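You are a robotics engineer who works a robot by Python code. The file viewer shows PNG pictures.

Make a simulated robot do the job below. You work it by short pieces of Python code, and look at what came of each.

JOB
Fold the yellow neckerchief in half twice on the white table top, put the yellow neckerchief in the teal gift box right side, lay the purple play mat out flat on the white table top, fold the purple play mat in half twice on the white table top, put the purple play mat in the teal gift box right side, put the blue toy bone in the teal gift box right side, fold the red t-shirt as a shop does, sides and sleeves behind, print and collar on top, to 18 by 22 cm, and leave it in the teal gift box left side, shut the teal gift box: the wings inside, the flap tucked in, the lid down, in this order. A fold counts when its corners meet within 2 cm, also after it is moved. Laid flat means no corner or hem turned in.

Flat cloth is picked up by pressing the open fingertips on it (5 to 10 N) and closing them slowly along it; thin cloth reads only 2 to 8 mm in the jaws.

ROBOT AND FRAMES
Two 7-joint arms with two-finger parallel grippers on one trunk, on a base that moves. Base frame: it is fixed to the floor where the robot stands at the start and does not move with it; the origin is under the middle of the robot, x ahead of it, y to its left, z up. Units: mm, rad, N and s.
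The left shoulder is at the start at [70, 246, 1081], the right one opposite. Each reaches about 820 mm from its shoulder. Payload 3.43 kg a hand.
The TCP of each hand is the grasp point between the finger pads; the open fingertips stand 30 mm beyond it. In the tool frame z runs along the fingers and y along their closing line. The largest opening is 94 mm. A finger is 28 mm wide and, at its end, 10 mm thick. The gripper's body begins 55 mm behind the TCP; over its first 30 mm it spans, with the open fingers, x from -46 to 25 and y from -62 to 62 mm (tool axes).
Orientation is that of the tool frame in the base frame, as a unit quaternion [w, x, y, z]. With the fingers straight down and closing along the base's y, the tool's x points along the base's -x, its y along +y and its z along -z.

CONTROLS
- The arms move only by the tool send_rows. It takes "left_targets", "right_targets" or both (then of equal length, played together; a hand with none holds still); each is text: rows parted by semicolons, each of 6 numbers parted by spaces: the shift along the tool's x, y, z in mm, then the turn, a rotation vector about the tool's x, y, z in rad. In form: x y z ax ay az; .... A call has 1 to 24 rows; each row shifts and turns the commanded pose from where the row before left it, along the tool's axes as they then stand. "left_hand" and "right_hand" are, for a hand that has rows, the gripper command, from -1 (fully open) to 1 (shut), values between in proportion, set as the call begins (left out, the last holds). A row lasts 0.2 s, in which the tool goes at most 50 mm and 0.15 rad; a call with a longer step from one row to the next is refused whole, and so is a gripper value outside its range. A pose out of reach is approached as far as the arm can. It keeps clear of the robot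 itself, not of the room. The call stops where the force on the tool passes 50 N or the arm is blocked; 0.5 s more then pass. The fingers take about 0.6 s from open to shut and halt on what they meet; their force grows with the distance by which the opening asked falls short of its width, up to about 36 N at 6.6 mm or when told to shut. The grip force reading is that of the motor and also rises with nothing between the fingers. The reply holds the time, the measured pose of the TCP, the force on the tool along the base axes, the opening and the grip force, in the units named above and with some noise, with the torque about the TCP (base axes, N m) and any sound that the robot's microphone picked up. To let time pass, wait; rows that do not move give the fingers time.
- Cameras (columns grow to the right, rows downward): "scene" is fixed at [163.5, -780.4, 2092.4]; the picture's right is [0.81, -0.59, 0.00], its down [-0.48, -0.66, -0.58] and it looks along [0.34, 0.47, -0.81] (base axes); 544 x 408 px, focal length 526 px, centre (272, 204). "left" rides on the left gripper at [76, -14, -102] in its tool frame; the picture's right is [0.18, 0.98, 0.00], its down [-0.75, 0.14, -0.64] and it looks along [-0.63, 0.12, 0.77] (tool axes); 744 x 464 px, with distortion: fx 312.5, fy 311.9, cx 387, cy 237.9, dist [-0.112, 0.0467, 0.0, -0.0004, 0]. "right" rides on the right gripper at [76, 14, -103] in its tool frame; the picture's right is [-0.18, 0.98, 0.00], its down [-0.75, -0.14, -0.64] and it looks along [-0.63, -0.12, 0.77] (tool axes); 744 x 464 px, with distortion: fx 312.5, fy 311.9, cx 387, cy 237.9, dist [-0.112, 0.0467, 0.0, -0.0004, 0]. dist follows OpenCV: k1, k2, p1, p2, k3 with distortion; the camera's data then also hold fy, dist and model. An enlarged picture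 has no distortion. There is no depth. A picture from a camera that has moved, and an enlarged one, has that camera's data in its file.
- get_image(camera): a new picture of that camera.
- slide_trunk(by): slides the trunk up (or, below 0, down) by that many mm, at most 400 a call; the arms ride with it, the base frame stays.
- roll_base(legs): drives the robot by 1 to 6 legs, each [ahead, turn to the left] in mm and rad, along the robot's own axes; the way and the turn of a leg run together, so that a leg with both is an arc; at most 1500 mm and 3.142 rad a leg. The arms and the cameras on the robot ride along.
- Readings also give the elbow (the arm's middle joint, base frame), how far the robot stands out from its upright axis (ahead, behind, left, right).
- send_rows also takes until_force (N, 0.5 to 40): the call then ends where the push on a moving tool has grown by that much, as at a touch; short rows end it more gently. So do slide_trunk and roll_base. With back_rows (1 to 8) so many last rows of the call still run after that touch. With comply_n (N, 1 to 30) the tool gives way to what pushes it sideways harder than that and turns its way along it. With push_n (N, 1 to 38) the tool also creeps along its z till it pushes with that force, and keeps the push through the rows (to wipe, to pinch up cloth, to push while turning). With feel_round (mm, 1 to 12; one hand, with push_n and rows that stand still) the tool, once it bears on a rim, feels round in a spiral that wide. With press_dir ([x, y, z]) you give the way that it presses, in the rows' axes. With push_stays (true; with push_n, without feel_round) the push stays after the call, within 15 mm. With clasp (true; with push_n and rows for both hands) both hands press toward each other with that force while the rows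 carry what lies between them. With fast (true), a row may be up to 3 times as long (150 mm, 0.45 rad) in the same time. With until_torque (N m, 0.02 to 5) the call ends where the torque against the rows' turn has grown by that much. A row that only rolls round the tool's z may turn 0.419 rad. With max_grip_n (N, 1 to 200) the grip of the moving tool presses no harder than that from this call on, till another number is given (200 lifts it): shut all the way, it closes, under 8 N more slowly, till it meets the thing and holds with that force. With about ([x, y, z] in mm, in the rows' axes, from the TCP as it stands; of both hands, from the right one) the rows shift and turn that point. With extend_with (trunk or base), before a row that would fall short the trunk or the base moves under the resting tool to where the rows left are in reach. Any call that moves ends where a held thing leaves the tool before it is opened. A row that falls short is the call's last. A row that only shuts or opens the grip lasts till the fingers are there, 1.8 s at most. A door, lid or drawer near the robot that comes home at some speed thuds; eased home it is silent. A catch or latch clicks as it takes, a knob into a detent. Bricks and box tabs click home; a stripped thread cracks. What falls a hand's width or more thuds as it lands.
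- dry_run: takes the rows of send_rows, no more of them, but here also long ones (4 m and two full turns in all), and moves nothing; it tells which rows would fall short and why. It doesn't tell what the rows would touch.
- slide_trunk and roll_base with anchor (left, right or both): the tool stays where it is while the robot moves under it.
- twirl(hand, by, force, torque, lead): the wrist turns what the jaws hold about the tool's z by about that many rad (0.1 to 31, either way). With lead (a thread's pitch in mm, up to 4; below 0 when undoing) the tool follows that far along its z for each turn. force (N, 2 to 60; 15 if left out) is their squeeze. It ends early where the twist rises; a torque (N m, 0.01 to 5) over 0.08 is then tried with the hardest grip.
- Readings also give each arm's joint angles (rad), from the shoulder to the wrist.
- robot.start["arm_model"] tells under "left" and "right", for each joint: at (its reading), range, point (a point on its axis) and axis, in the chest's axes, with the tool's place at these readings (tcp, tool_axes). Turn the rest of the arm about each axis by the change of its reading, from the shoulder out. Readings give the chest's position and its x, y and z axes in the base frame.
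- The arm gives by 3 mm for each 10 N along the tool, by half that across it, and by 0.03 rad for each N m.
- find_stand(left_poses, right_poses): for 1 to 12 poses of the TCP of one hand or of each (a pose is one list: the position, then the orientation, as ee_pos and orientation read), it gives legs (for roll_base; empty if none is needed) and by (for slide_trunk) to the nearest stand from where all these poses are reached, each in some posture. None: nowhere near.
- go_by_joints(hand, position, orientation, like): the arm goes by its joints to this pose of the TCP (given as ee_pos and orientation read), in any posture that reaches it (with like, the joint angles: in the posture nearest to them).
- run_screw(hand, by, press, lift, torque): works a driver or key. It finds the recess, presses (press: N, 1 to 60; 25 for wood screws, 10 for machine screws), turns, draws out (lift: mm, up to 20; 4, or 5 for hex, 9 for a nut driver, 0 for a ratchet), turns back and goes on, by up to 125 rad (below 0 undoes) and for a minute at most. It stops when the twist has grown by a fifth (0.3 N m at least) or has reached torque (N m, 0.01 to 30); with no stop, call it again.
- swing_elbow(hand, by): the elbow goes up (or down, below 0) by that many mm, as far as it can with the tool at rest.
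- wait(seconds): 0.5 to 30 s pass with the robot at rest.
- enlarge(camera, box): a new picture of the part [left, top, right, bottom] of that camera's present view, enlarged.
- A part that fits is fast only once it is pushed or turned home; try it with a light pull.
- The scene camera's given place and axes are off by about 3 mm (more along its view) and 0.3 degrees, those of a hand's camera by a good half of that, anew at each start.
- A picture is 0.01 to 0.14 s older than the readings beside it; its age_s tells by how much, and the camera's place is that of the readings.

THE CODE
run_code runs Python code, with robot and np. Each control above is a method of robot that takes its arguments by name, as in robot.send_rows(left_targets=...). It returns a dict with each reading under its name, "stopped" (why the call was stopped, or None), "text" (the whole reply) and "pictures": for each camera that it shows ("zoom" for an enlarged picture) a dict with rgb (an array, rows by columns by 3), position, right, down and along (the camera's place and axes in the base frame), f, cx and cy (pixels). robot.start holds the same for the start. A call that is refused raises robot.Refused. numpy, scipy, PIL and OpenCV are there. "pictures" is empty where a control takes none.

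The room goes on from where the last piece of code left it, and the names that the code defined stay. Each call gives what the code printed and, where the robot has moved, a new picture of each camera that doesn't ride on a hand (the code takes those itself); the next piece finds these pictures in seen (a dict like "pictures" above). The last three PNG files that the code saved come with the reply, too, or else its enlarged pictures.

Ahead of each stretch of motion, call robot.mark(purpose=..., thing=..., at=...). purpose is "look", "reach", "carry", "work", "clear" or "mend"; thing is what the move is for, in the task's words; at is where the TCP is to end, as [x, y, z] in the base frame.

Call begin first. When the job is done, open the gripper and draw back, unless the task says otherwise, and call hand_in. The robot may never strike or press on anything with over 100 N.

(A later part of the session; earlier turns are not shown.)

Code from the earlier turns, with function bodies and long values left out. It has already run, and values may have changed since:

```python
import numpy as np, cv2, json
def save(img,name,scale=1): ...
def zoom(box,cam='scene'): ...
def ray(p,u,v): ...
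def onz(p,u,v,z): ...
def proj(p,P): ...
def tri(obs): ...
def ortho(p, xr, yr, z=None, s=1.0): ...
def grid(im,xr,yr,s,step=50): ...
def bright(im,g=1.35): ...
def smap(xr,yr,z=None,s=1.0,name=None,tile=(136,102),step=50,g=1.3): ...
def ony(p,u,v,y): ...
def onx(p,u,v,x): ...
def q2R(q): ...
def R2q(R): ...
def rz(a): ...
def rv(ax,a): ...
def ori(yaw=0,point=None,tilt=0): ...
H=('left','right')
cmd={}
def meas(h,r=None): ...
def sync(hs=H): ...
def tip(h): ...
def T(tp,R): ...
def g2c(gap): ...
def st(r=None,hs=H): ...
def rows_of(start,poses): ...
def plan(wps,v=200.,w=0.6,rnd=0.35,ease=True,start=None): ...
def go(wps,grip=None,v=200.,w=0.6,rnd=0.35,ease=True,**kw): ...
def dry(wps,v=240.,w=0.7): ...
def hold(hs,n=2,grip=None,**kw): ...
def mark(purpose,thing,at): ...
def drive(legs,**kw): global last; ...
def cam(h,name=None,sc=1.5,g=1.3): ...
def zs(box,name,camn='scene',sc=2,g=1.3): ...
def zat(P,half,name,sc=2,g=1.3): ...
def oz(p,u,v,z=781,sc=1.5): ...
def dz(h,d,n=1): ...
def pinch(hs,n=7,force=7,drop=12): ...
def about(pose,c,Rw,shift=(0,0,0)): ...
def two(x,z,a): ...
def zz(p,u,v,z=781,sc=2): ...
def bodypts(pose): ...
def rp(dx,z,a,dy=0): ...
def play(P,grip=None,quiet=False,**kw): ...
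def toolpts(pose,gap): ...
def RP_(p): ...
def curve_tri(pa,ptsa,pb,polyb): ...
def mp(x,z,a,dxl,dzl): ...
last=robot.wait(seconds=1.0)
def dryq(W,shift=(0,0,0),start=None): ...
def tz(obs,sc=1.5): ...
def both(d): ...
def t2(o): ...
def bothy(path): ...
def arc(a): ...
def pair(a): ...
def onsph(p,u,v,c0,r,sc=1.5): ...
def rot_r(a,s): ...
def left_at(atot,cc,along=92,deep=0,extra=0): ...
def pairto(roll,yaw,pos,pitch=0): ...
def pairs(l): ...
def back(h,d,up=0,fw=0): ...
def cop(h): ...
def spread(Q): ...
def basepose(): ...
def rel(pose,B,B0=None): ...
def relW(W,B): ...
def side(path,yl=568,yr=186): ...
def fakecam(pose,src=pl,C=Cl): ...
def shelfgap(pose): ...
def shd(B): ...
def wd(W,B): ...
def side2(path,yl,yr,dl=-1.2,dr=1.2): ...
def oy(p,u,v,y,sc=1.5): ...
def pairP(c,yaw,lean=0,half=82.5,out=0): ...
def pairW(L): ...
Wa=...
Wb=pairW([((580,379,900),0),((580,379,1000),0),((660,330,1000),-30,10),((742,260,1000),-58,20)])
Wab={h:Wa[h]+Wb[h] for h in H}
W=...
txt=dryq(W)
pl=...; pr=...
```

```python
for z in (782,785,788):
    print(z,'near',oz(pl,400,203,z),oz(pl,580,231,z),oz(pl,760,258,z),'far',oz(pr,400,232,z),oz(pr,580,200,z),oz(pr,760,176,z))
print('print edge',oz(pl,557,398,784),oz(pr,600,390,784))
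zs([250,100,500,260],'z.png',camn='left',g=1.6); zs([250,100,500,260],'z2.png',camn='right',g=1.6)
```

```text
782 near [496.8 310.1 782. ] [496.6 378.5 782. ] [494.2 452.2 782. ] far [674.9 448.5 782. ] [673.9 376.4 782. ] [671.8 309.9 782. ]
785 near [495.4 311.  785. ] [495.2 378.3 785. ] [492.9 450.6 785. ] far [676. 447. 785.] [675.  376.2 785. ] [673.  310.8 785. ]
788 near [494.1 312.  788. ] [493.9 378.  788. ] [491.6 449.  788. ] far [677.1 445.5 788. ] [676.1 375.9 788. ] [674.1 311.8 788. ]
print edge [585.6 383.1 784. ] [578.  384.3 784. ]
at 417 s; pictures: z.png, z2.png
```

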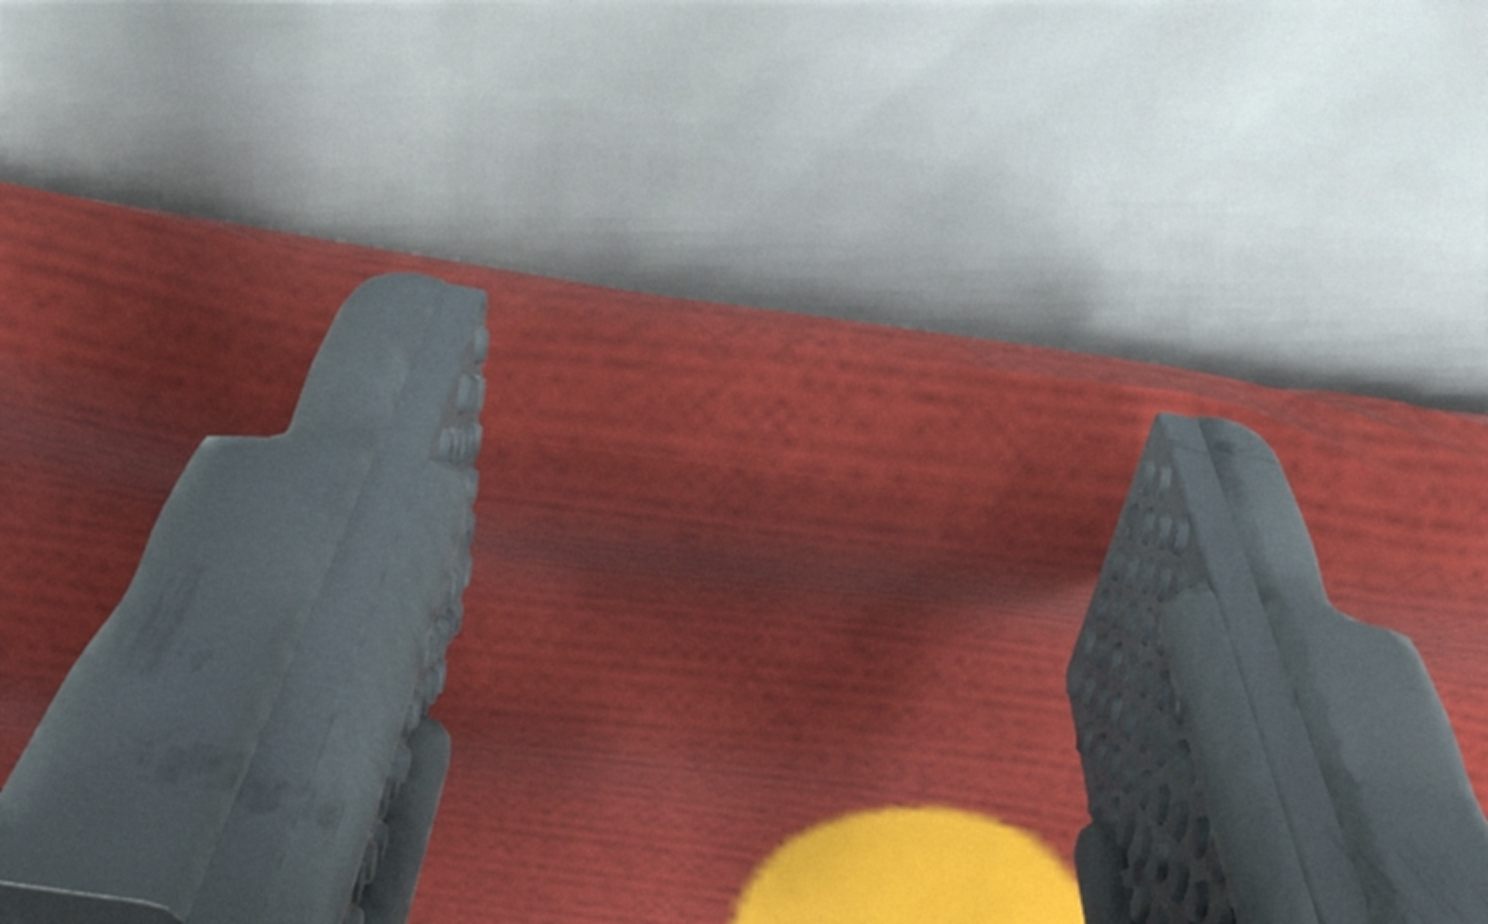

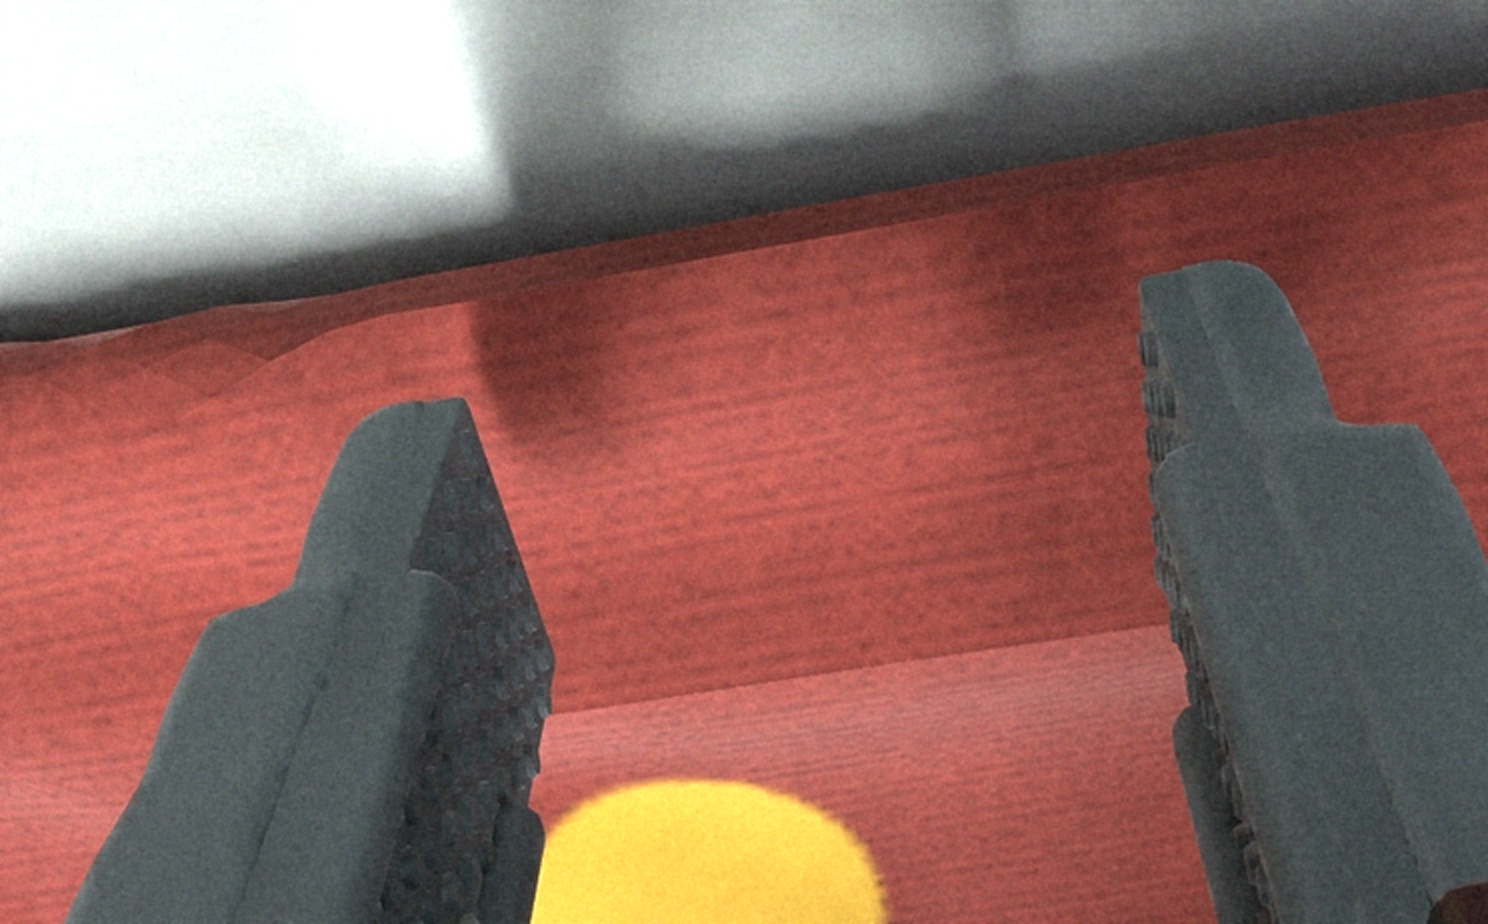

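```python
mark('reach','red t-shirt: middle of both side folds',[583,379,785])
go({'left':[T((503,379,795),ori(0))],'right':[T((663,379,795),ori(180))]},v=100,quiet=True)
play({h:dz(h,[0,0,-14],4) for h in H},until_force=4,quiet=True)
print('touch',[tip(h) for h in H],last['stopped'])
mark('work','red t-shirt: pinch the middle line',[583,379,784])
hold(H,3,push_n=9,quiet=True); st()
hold(H,7,grip={h:0 for h in H},push_n=9,max_grip_n=30)
pl=cam('left','l.png'); pr=cam('right','r.png')
p1=zat((580,380,800),100,'a.png')
```

```text
touch [array([502.4, 379.4, 785.7]), array([662. , 378.6, 785.3])] stopped in row 4 (left hand): the force on the tool changed by as much as was asked; the commanded pose now lies on the row's line, as far along as the tool got
t 420.9 stopped None base [317.3, 28.3, 0.561]
  left tip [502.3 379.3 784.8] z [0.0, 0.0, -1.0] F [-0.8, 0.5, 7.0] gap 53.5 gf 0.0 dcmd [0. 0. 0.] elb [254.0, 561.0, 1139.0]
  right tip [662.  378.6 784.2] z [0.01, 0.01, -1.0] F [1.3, 0.8, 7.8] gap 54.0 gf 0.0 dcmd [0. 0. 0.] elb [713.0, 46.0, 997.1]
t 423.9 stopped None base [317.3, 28.3, 0.561]
  left tip [502.7 378.6 784.7] z [0.0, -0.0, -1.0] F [-1.3, 0.1, 8.5] gap 6.5 gf 28.5 dcmd [0. 0. 0.] elb [255.0, 561.0, 1139.0]
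  right tip [661.8 378.6 784.2] z [0.01, 0.01, -1.0] F [-0.5, -0.2, 8.5] gap 7.2 gf 28.7 dcmd [0. 0. 0.] elb [713.0, 46.0, 998.0]
at 424 s; pictures: scene, l.png, r.png, a.png
```

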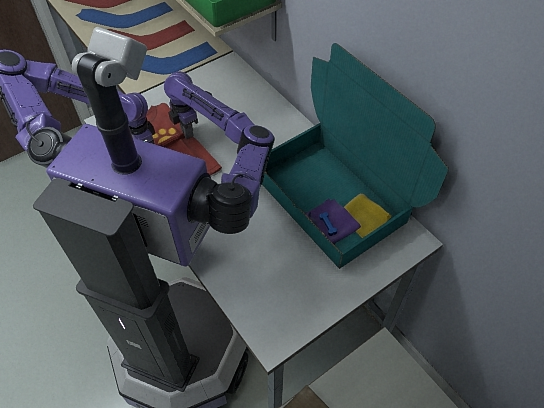

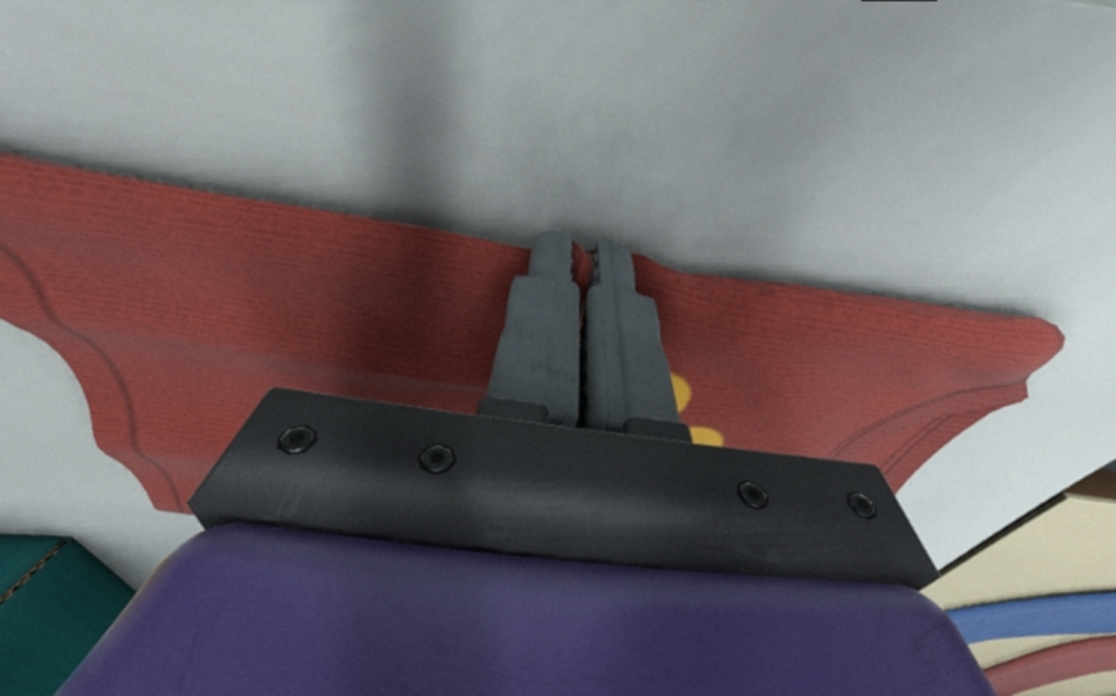

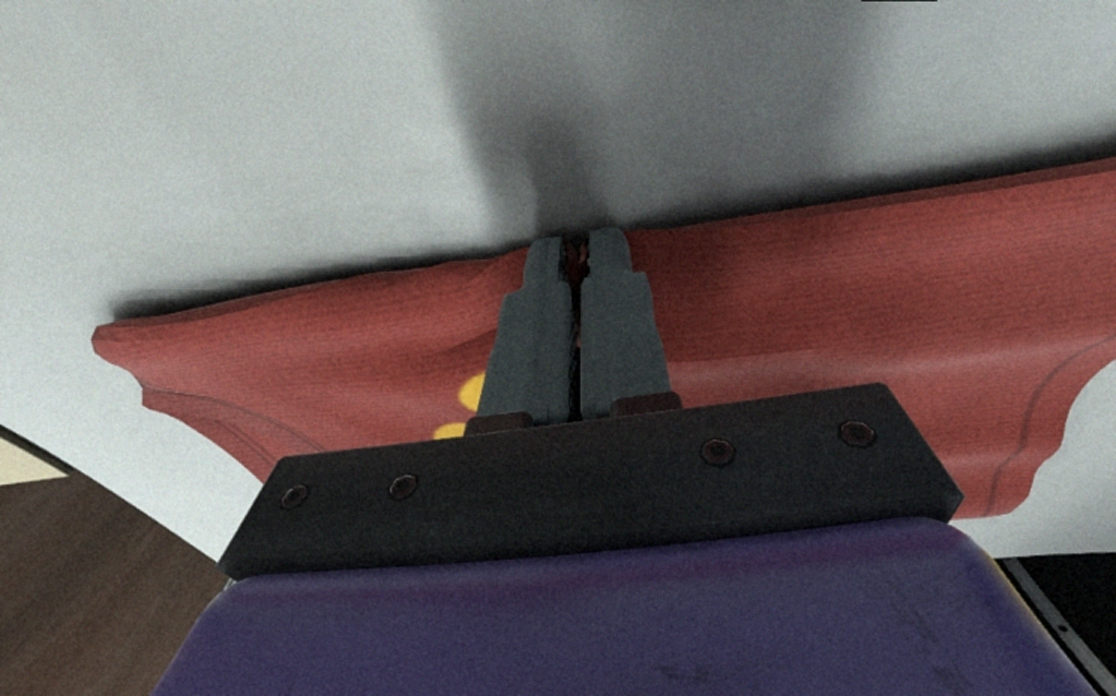

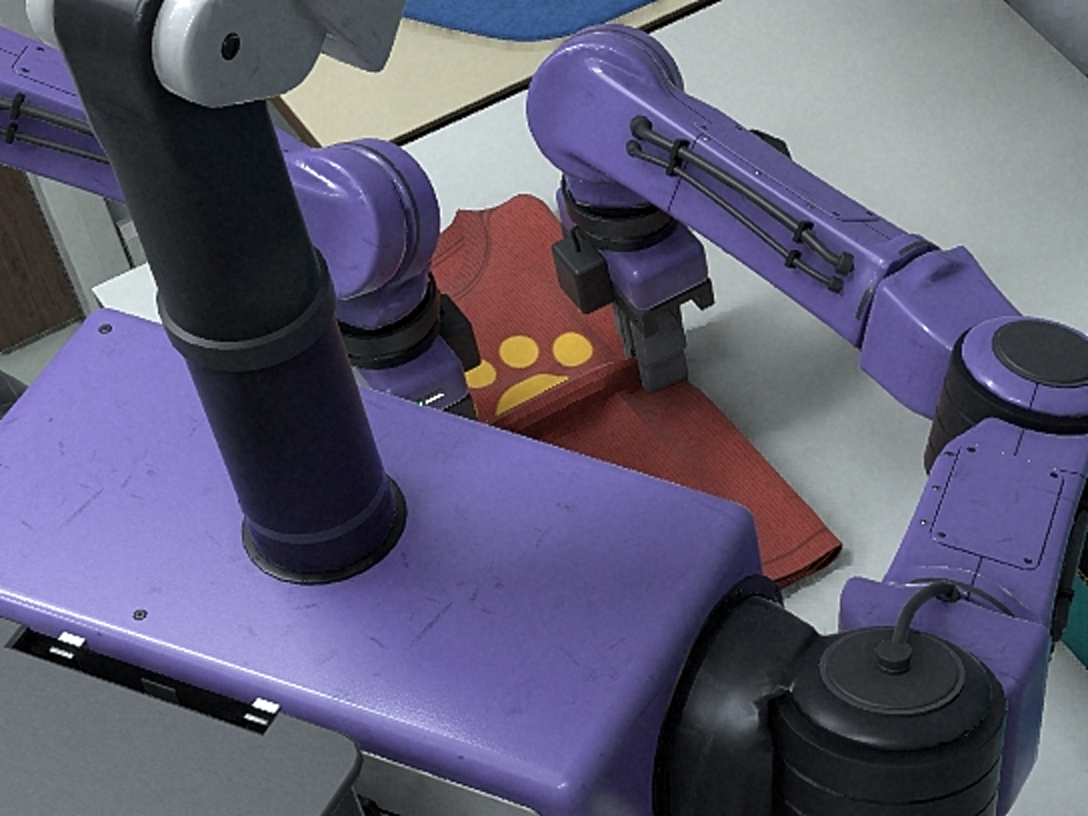

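```python
HALF=79.8
mark('work','red t-shirt: fold across the middle',[582,378,880])
W=pairW([((582.3,378,880),0,0,HALF)])
txt=dryq(W); print(txt)
if 'every row' in txt:
    go(W,v=80)
    pl=cam('left','l.png'); pr=cam('right','r.png')
    p1=zat((580,380,830),80,'a.png')
```

```text
every row is in reach
t 425.9 stopped None base [317.3, 28.3, 0.561]
  left tip [502.9 378.9 876.5] z [-0.01, 0.0, -1.0] F [0.2, 0.7, -1.0] gap 6.5 gf 28.1 dcmd [-0.6 -0.8  3.5] elb [227.0, 552.0, 1172.0]
  right tip [662.9 379.1 875.2] z [-0.0, -0.01, -1.0] F [0.5, 0.2, -0.3] gap 7.0 gf 28.0 dcmd [-0.9 -1.3  4.8] elb [722.0, 53.0, 1052.0]
!! ['right'] None ['chest position: [318.1, 30.0, 1081.5]', 'chest axes: [[0.8484, 0.5294, -0.0003], [-0.5294, 0.8484, -0.0002], [0.0002, 0.0003, 1.0]]']
at 426 s; pictures: scene, l.png, r.png, a.png
```

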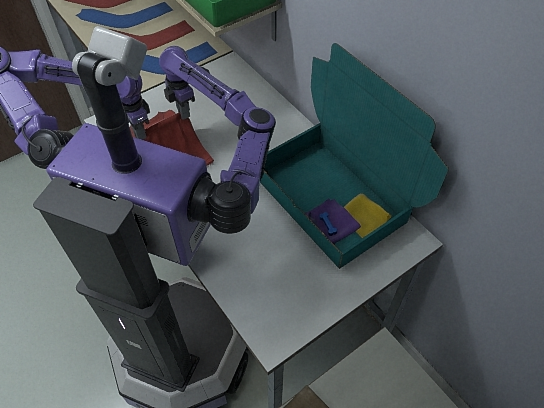

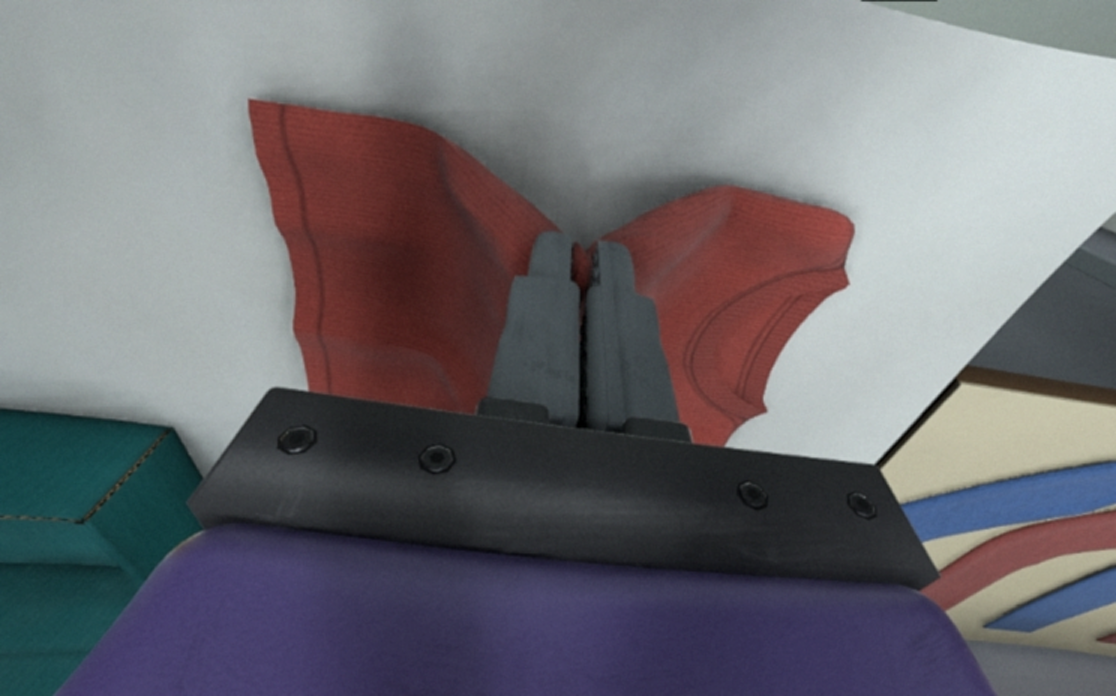

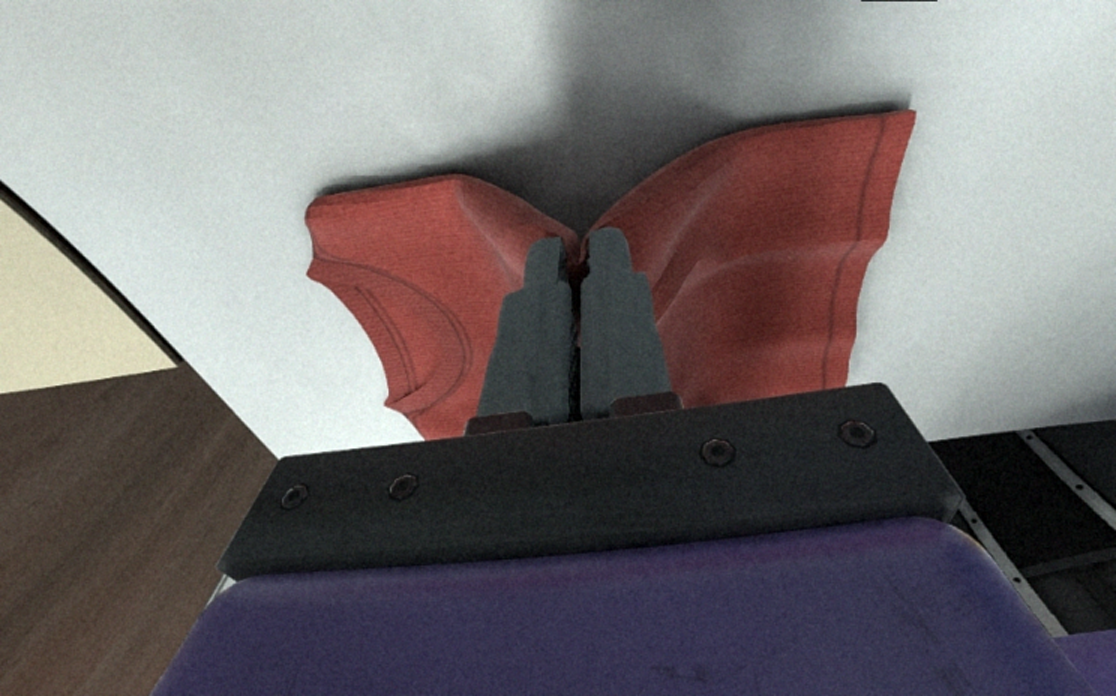

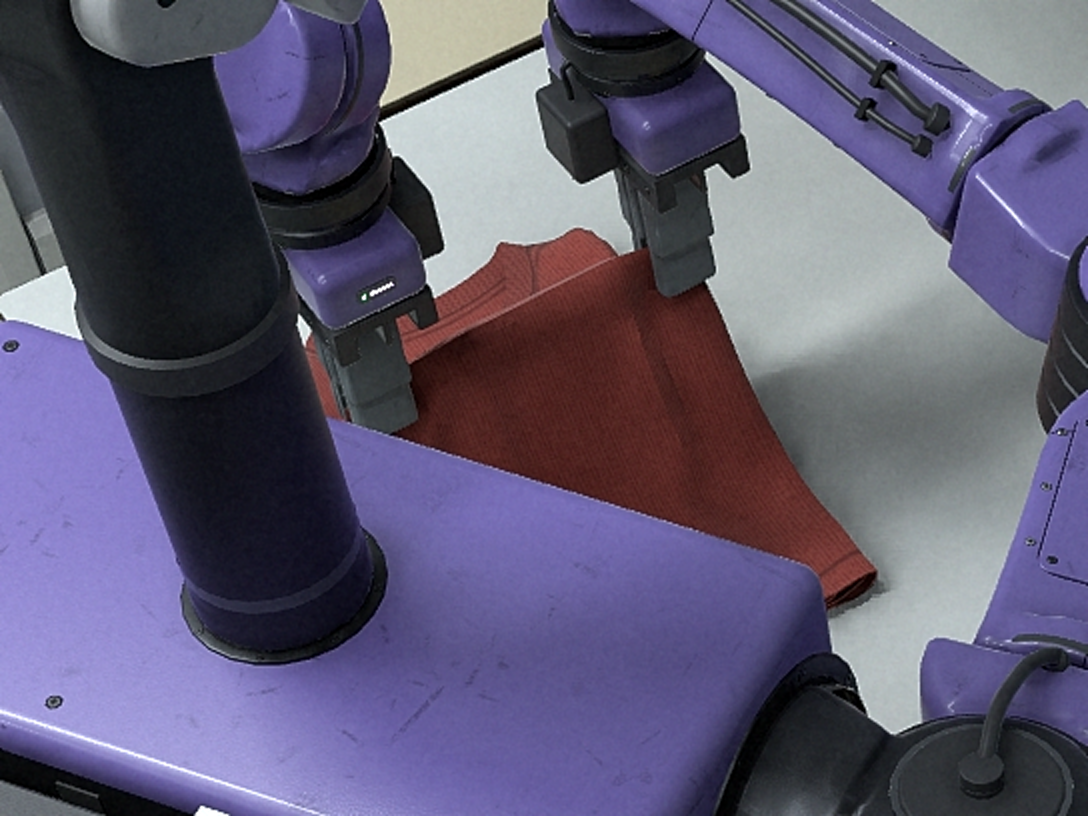

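```python
Wc=pairW([((582,372,1000),0,0,HALF),((640,335,1045),-25,12,HALF),((735,250,1090),-58,28,HALF)])
print(dryq(Wc)); print(wd(Wc,basepose()),[[round(shelfgap(q)) for q in Wc[h]] for h in H])
B2=[318,30,0]
YC=-3
Wd=pairW([((800,YC,1090),-90,28,HALF),((960,YC,1085),-90,35,HALF),((992,YC,1000),-90,35,HALF),((955,YC,972),-90,32,HALF),((880,YC,905),-90,22,HALF),((787,YC,798),-90,8,HALF)])
print(wd(Wd,B2),[[round(shelfgap(q)) for q in Wd[h]] for h in H])
Wall={h:Wc[h]+relW(Wd,B2)[h] for h in H}
a={h+'_targets':'; '.join(rows_of(cmd[h],Wall[h])) for h in H}
print(robot.dry_run(**a)['text'])
for q in Wd['left']: print(np.round(bodypts(q).max(0)),np.round(bodypts(q).min(0)))
```

```text
every row is in reach
{'left': [305, 354, 411], 'right': [553, 477, 383]} [[240, 172, 113], [40, 69, 155]]
{'left': [419, 521, 527, 498, 456, 423], 'right': [392, 500, 505, 476, 431, 397]} [[207, 205, 205, 205, 209, 251], [408, 405, 405, 405, 405, 414]]
every row is in reach
[ 815.  175. 1258.] [ 680.   22. 1136.]
[ 962.  175. 1248.] [ 826.   22. 1119.]
[ 994.  175. 1163.] [ 858.   22. 1034.]
[ 963.  175. 1137.] [ 827.   22. 1011.]
[ 906.  175. 1076.] [774.  22. 961.]
[837. 175. 968.] [710.  22. 874.]
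at 426 s; pictures: scene
```

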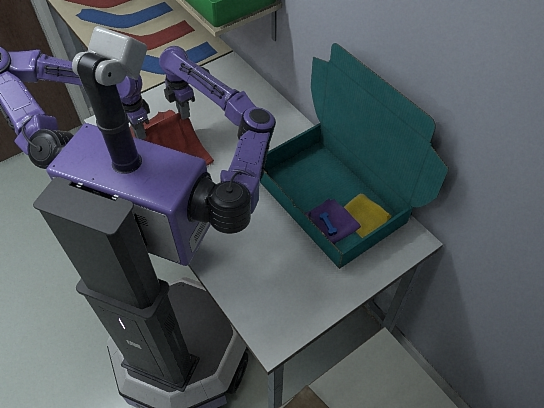

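```python
mark('carry','red t-shirt',[735,250,1090])
Wc=pairW([((582,372,1000),0,0,HALF),((640,335,1050),-25,14,HALF),((730,250,1092),-58,32,HALF)])
txt=dryq(Wc); print(txt)
if 'every row' in txt:
    go(Wc,v=[90,110,110],w=0.45)
    pl=cam('left','l.png'); pr=cam('right','r.png')
    p1=zat((735,250,980),90,'a.png')
```

```text
every row is in reach
t 430.7 stopped None base [317.3, 28.3, 0.561]
  left tip [ 687.4  318.5 1092.8] z [0.45, 0.28, -0.85] F [-0.9, -0.7, 1.9] gap 6.2 gf 27.7 dcmd [ 0.3 -1.  -0.9] elb [344.0, 487.0, 1257.0]
  right tip [ 771.4  181.7 1092.4] z [0.45, 0.28, -0.85] F [-1.6, 1.5, 0.3] gap 6.7 gf 27.3 dcmd [ 1.   0.5 -0.4] elb [780.0, -181.0, 1177.0]
at 432 s; pictures: scene, l.png, r.png, a.png
```

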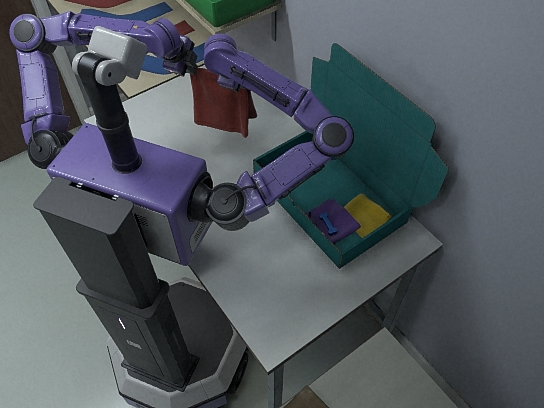

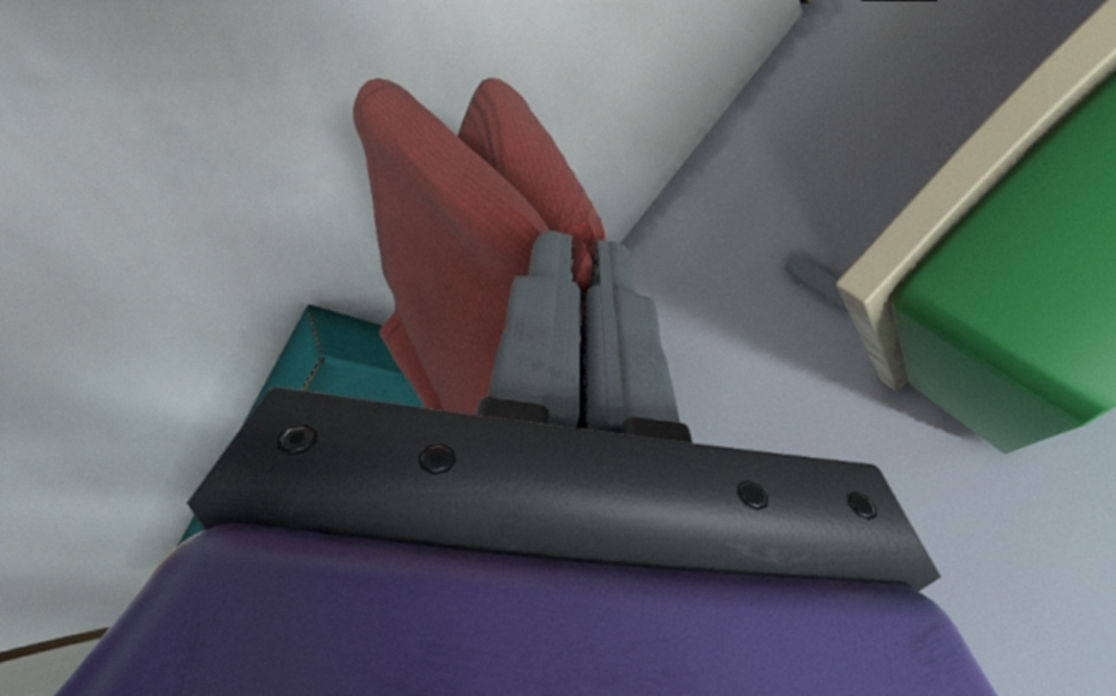

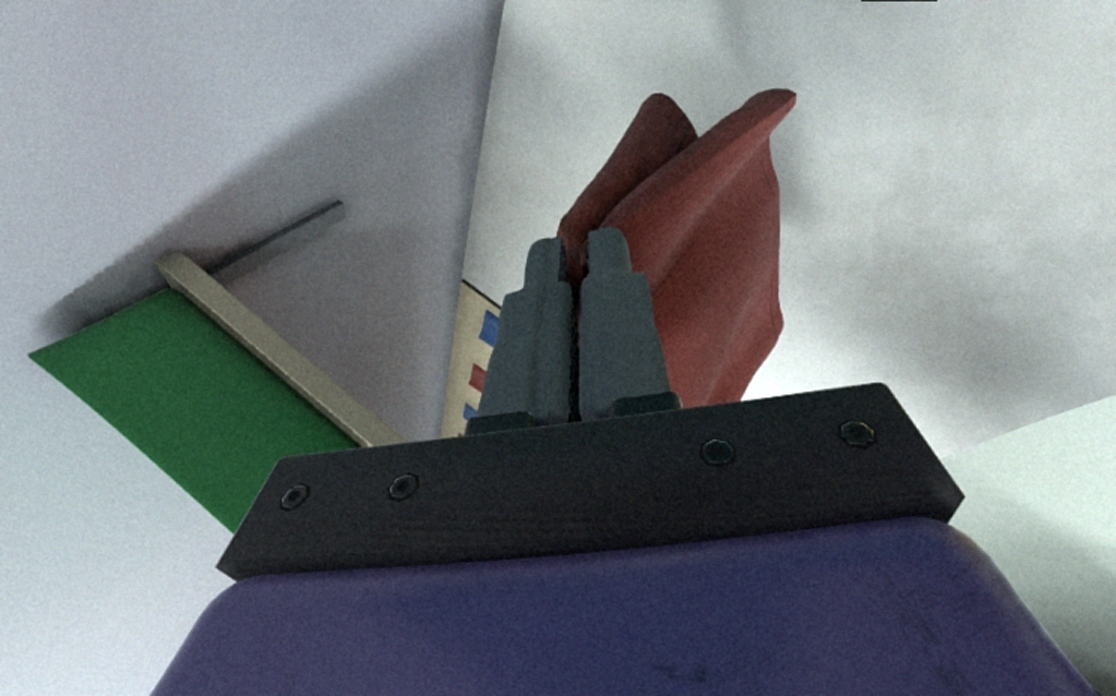

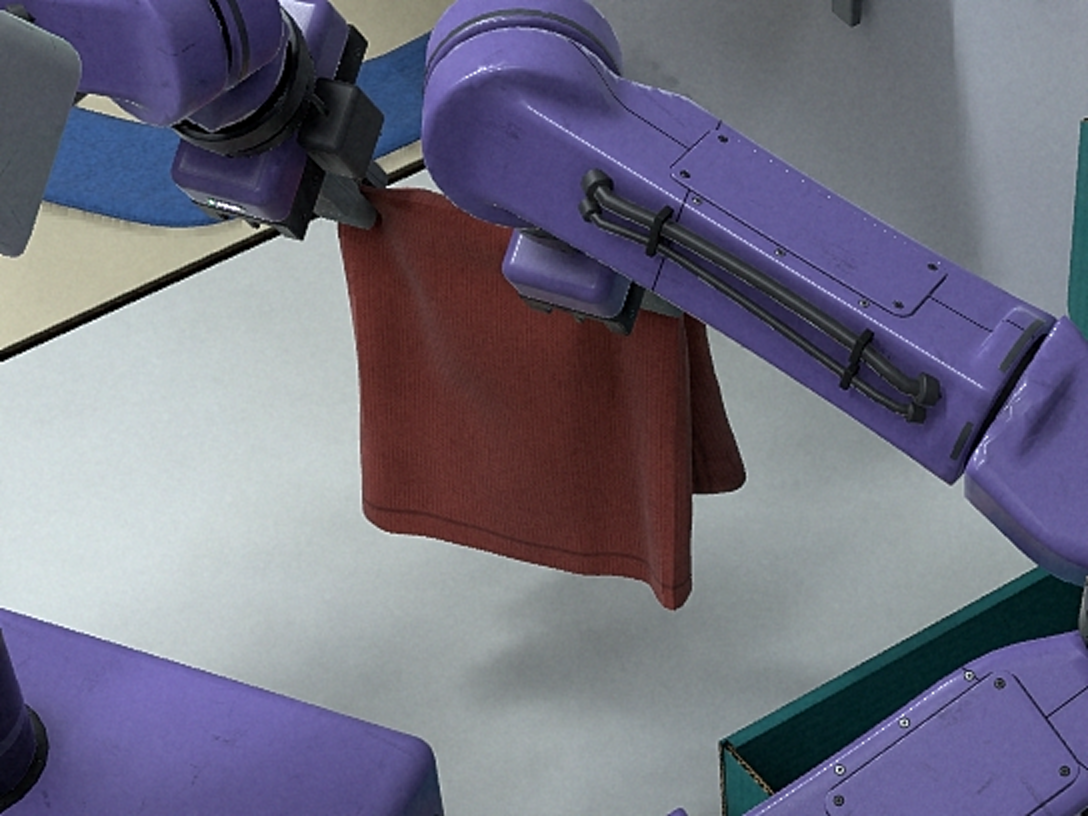

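```python
c=np.array([730,250,1092.]); Rz=rz(-58)
def loc(P): return np.round(Rz.T@(np.array(P)-c),1)   # x: along pair (right +), y: toward collar side
for nm,o in (('hem L',[(pl,368,85,1.5),(p1,372,522,2)]),('hem R',[(pr,793,95,1.5),(p1,676,607,2)]),('sh R',[(pr,655,95,1.5),(p1,742,485,2)]),('hem bump',[(pl,380,333,1.5),(p1,672,607,2)])):
    r_=t2(o); print(nm,r_); 
    try: print('   ',loc(r_[0] if isinstance(r_,tuple) else r_))
    except Exception as e: print(e)
for z in (890,910): print(z,'shL',loc(oz(pl,493,80,z)),'hemL',loc(oz(pl,368,85,z)),'hem midL',loc(oz(pl,385,270,z)),'hem midR',loc(oz(pr,780,320,z)))
zs([200,20,440,200],'z.png',camn='left',g=1.6); zs([350,30,590,210],'z2.png',camn='right',g=1.6)
```

```text
hem L (array([661.9, 315.1, 894.1]), [0.6, 0.6])
    [ -91.3  -23.3 -197.9]
hem R (array([754.4, 163.9, 900.9]), [3.1, 3.1])
    [  85.9  -24.9 -191.1]
sh R (array([819.1, 194.8, 925.5]), [4.1, 4.1])
    [  94.    46.3 -166.5]
hem bump (array([749.4, 166.6, 901.5]), [0.9, 0.9])
    [  81.   -27.7 -190.5]
890 shL [ -97.4   54.1 -202. ] hemL [ -90.   -21.9 -202. ] hem midL [  32.9  -18.8 -202. ] hem midR [ -74.3  -25.8 -202. ]
910 shL [-101.3   45.2 -182. ] hemL [ -94.3  -25.9 -182. ] hem midL [  20.5  -23.  -182. ] hem midR [ -59.4  -29.5 -182. ]
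at 432 s; pictures: z.png, z2.png
```

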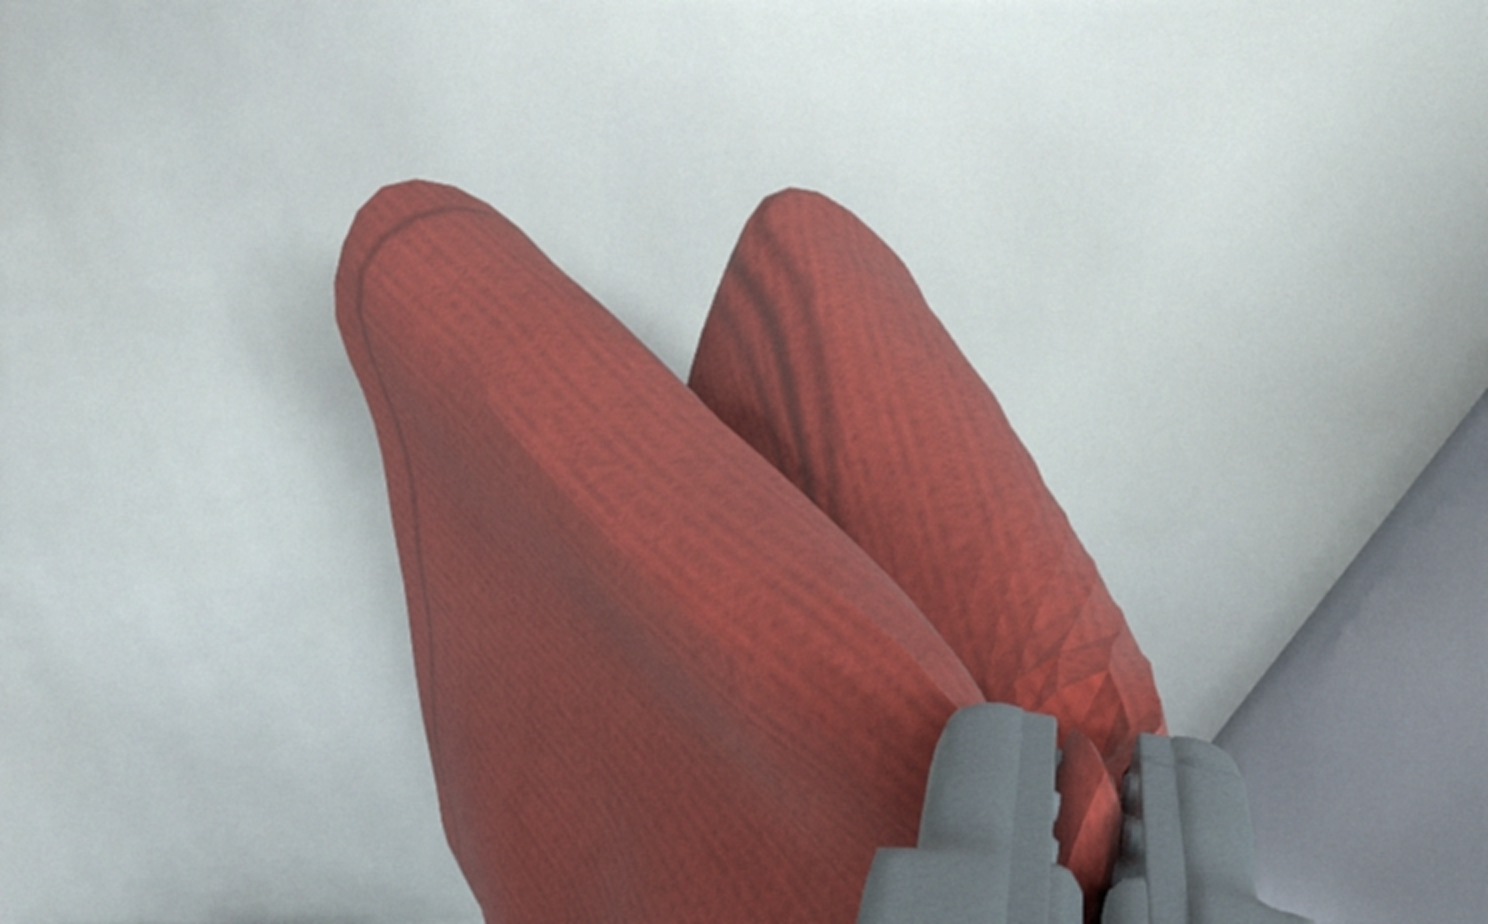

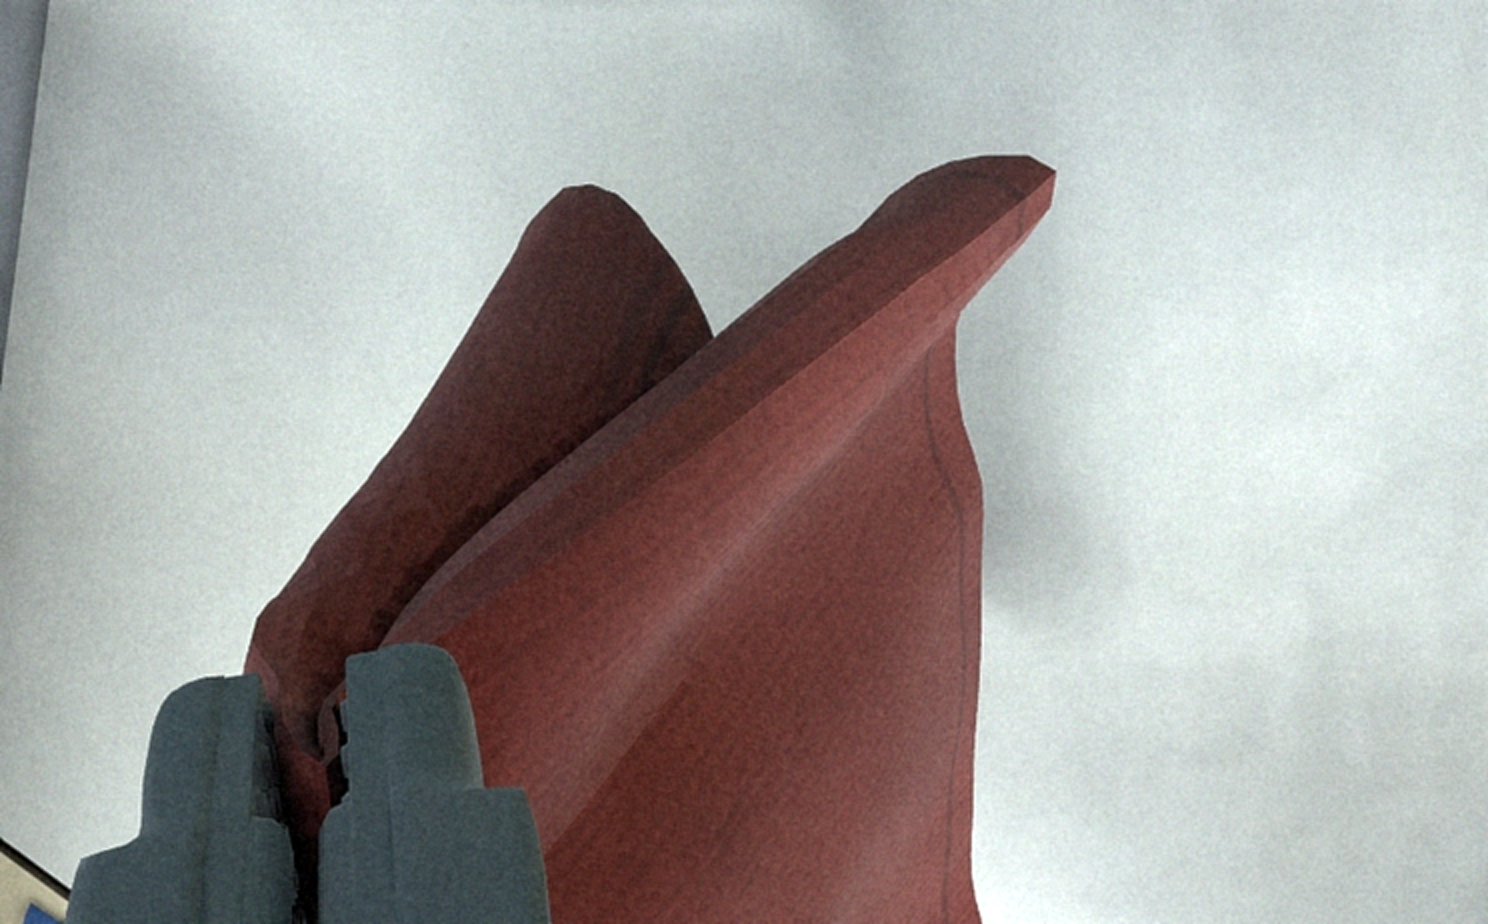

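```python
mark('carry','red t-shirt',[784,-1,1092])
drive([[0,-0.56]])
print(basepose())
pl=cam('left','l.png'); pr=cam('right','r.png')
p1=zat((860,-40,900),100,'a.png')
```

```text
t 433.8 stopped None base [317.9, 28.8, 0.002]
  left tip [ 784.7   78.8 1092.1] z [0.53, -0.0, -0.85] F [-0.5, -0.7, 1.1] gap 6.2 gf 27.3 dcmd [0. 0. 0.] elb [583.0, 403.0, 1257.0]
  right tip [ 783.2  -81.7 1092.2] z [0.53, -0.0, -0.85] F [-0.8, 1.9, 0.3] gap 6.7 gf 27.6 dcmd [0. 0. 0.] elb [597.0, -394.0, 1177.0]
[318.2  29.9  -0.1]
at 434 s; pictures: scene, l.png, r.png, a.png
```

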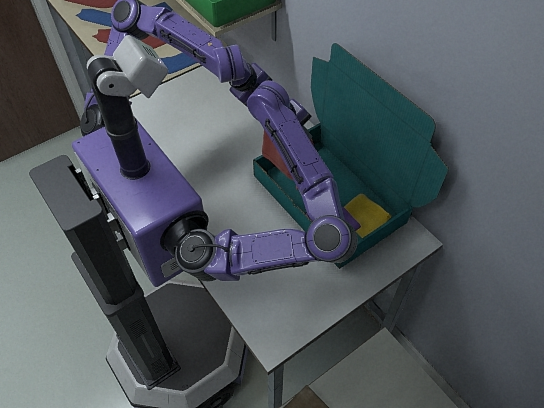

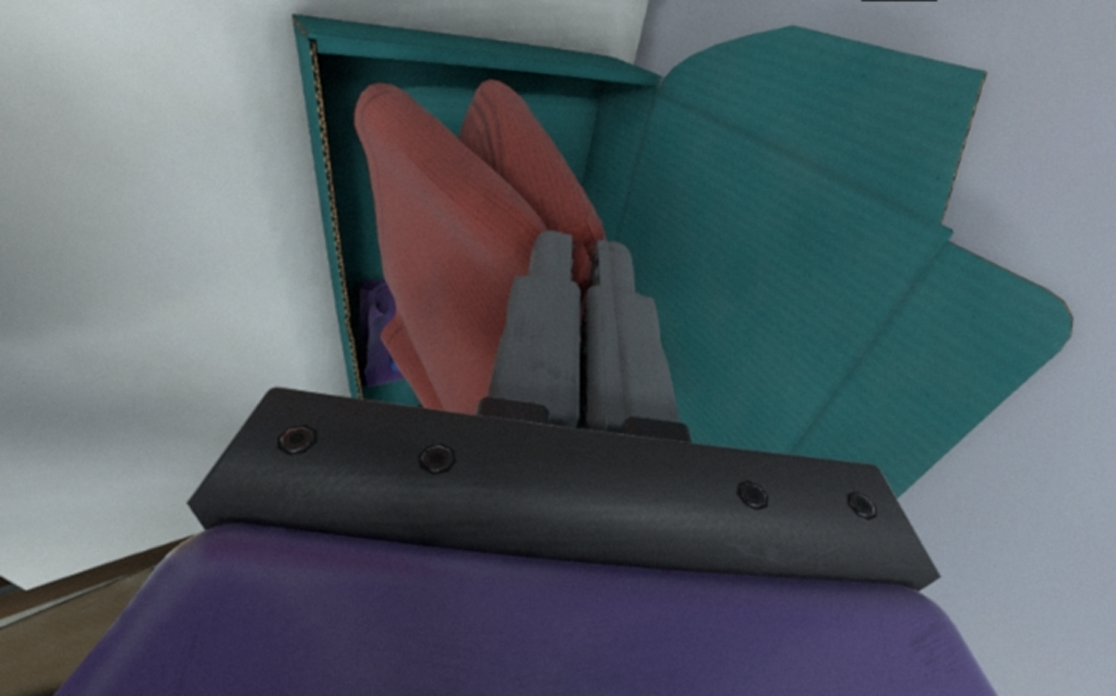

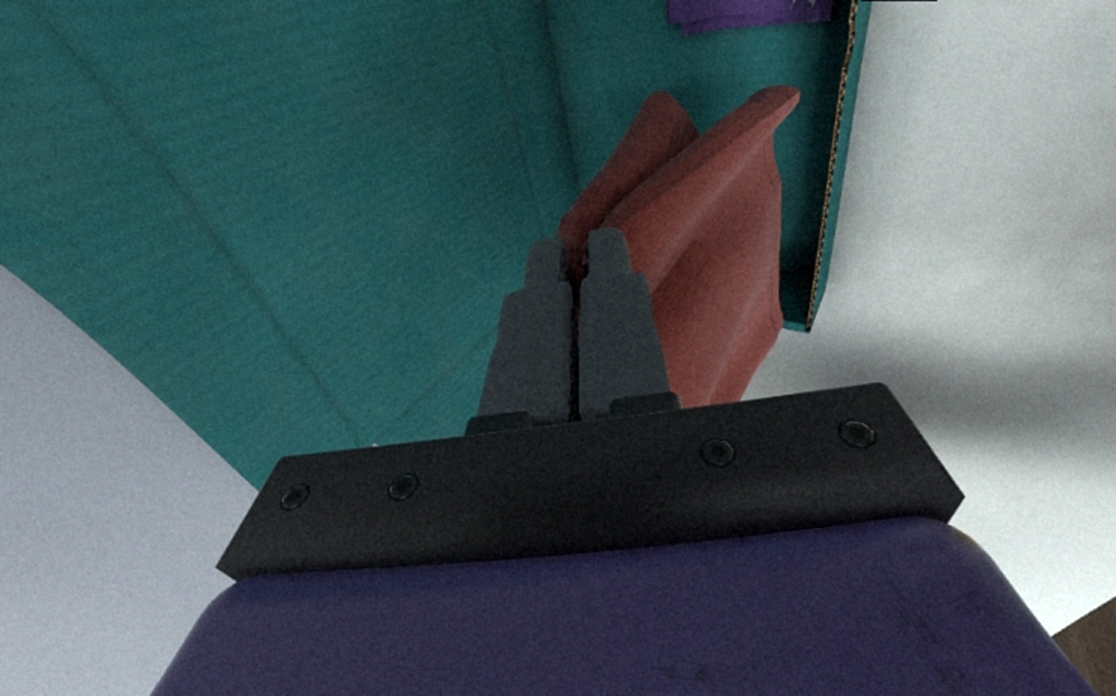

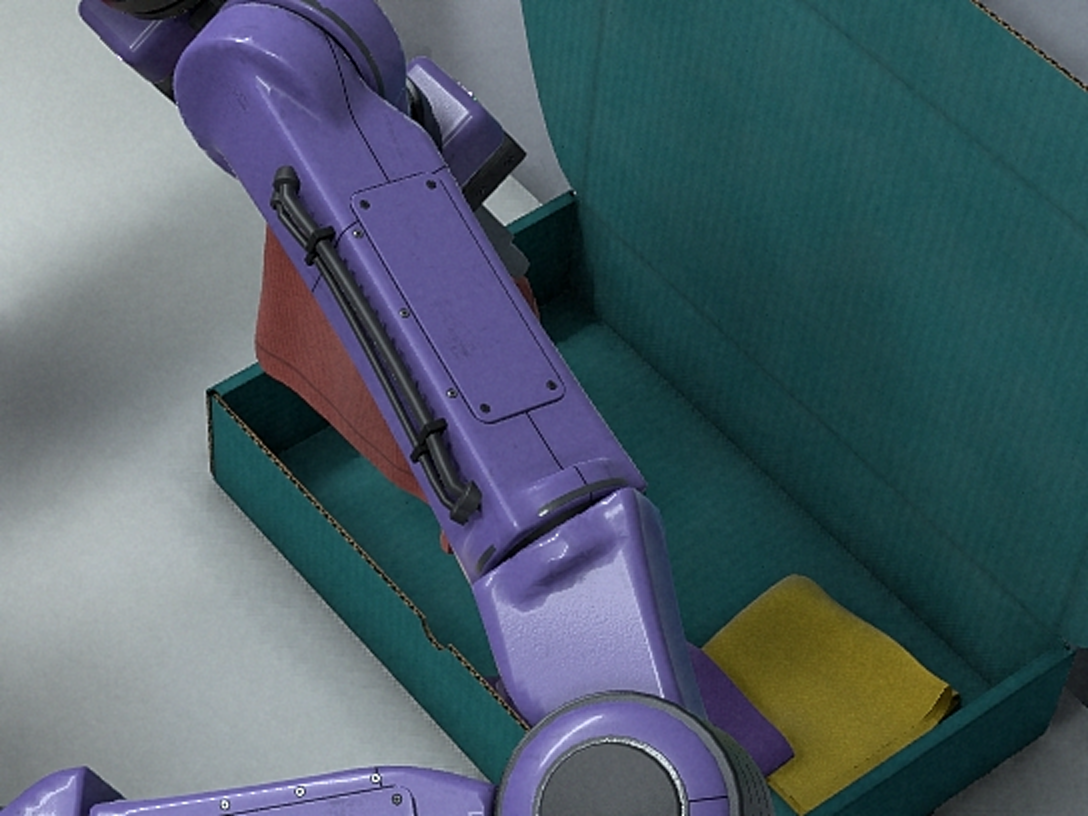

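```python
print('L wall top inner',oz(pl,315,40,858),oz(pl,655,85,858),'outer',oz(pl,295,15,858),oz(pl,660,76,858))
print('front wall top',oz(pl,355,390,858),oz(pr,853,10,858),oz(pr,808,325,858))
print('back foot',oz(pl,598,100,783.5),oz(pl,588,190,783.5),oz(pr,548,10,783.5),oz(pr,575,180,783.5))
print('mat edge',oz(pr,683,35,785),oz(pr,828,20,785))
PLb,PRb=pl,pr
zs([180,0,480,150],'z.png',camn='left',g=1.8)
zs([300,20,460,230],'z2.png',g=1.5)
```

```text
L wall top inner [742.4 104.3 858. ] [1001.5   98.   858. ] outer [734.3 115.2 858. ] [1004.5  105.5  858. ]
front wall top [ 735.6 -175.1  858. ] [ 740.7 -122.8  858. ] [742.1  97.  858. ]
back foot [999.4  65.9 783.5] [1009.6  -28.3  783.5] [ 998.  -147.   783.5] [1005.4   13.1  783.5]
mat edge [ 870.9 -112.8  785. ] [ 764.  -111.4  785. ]
at 434 s; pictures: z.png, z2.png
```

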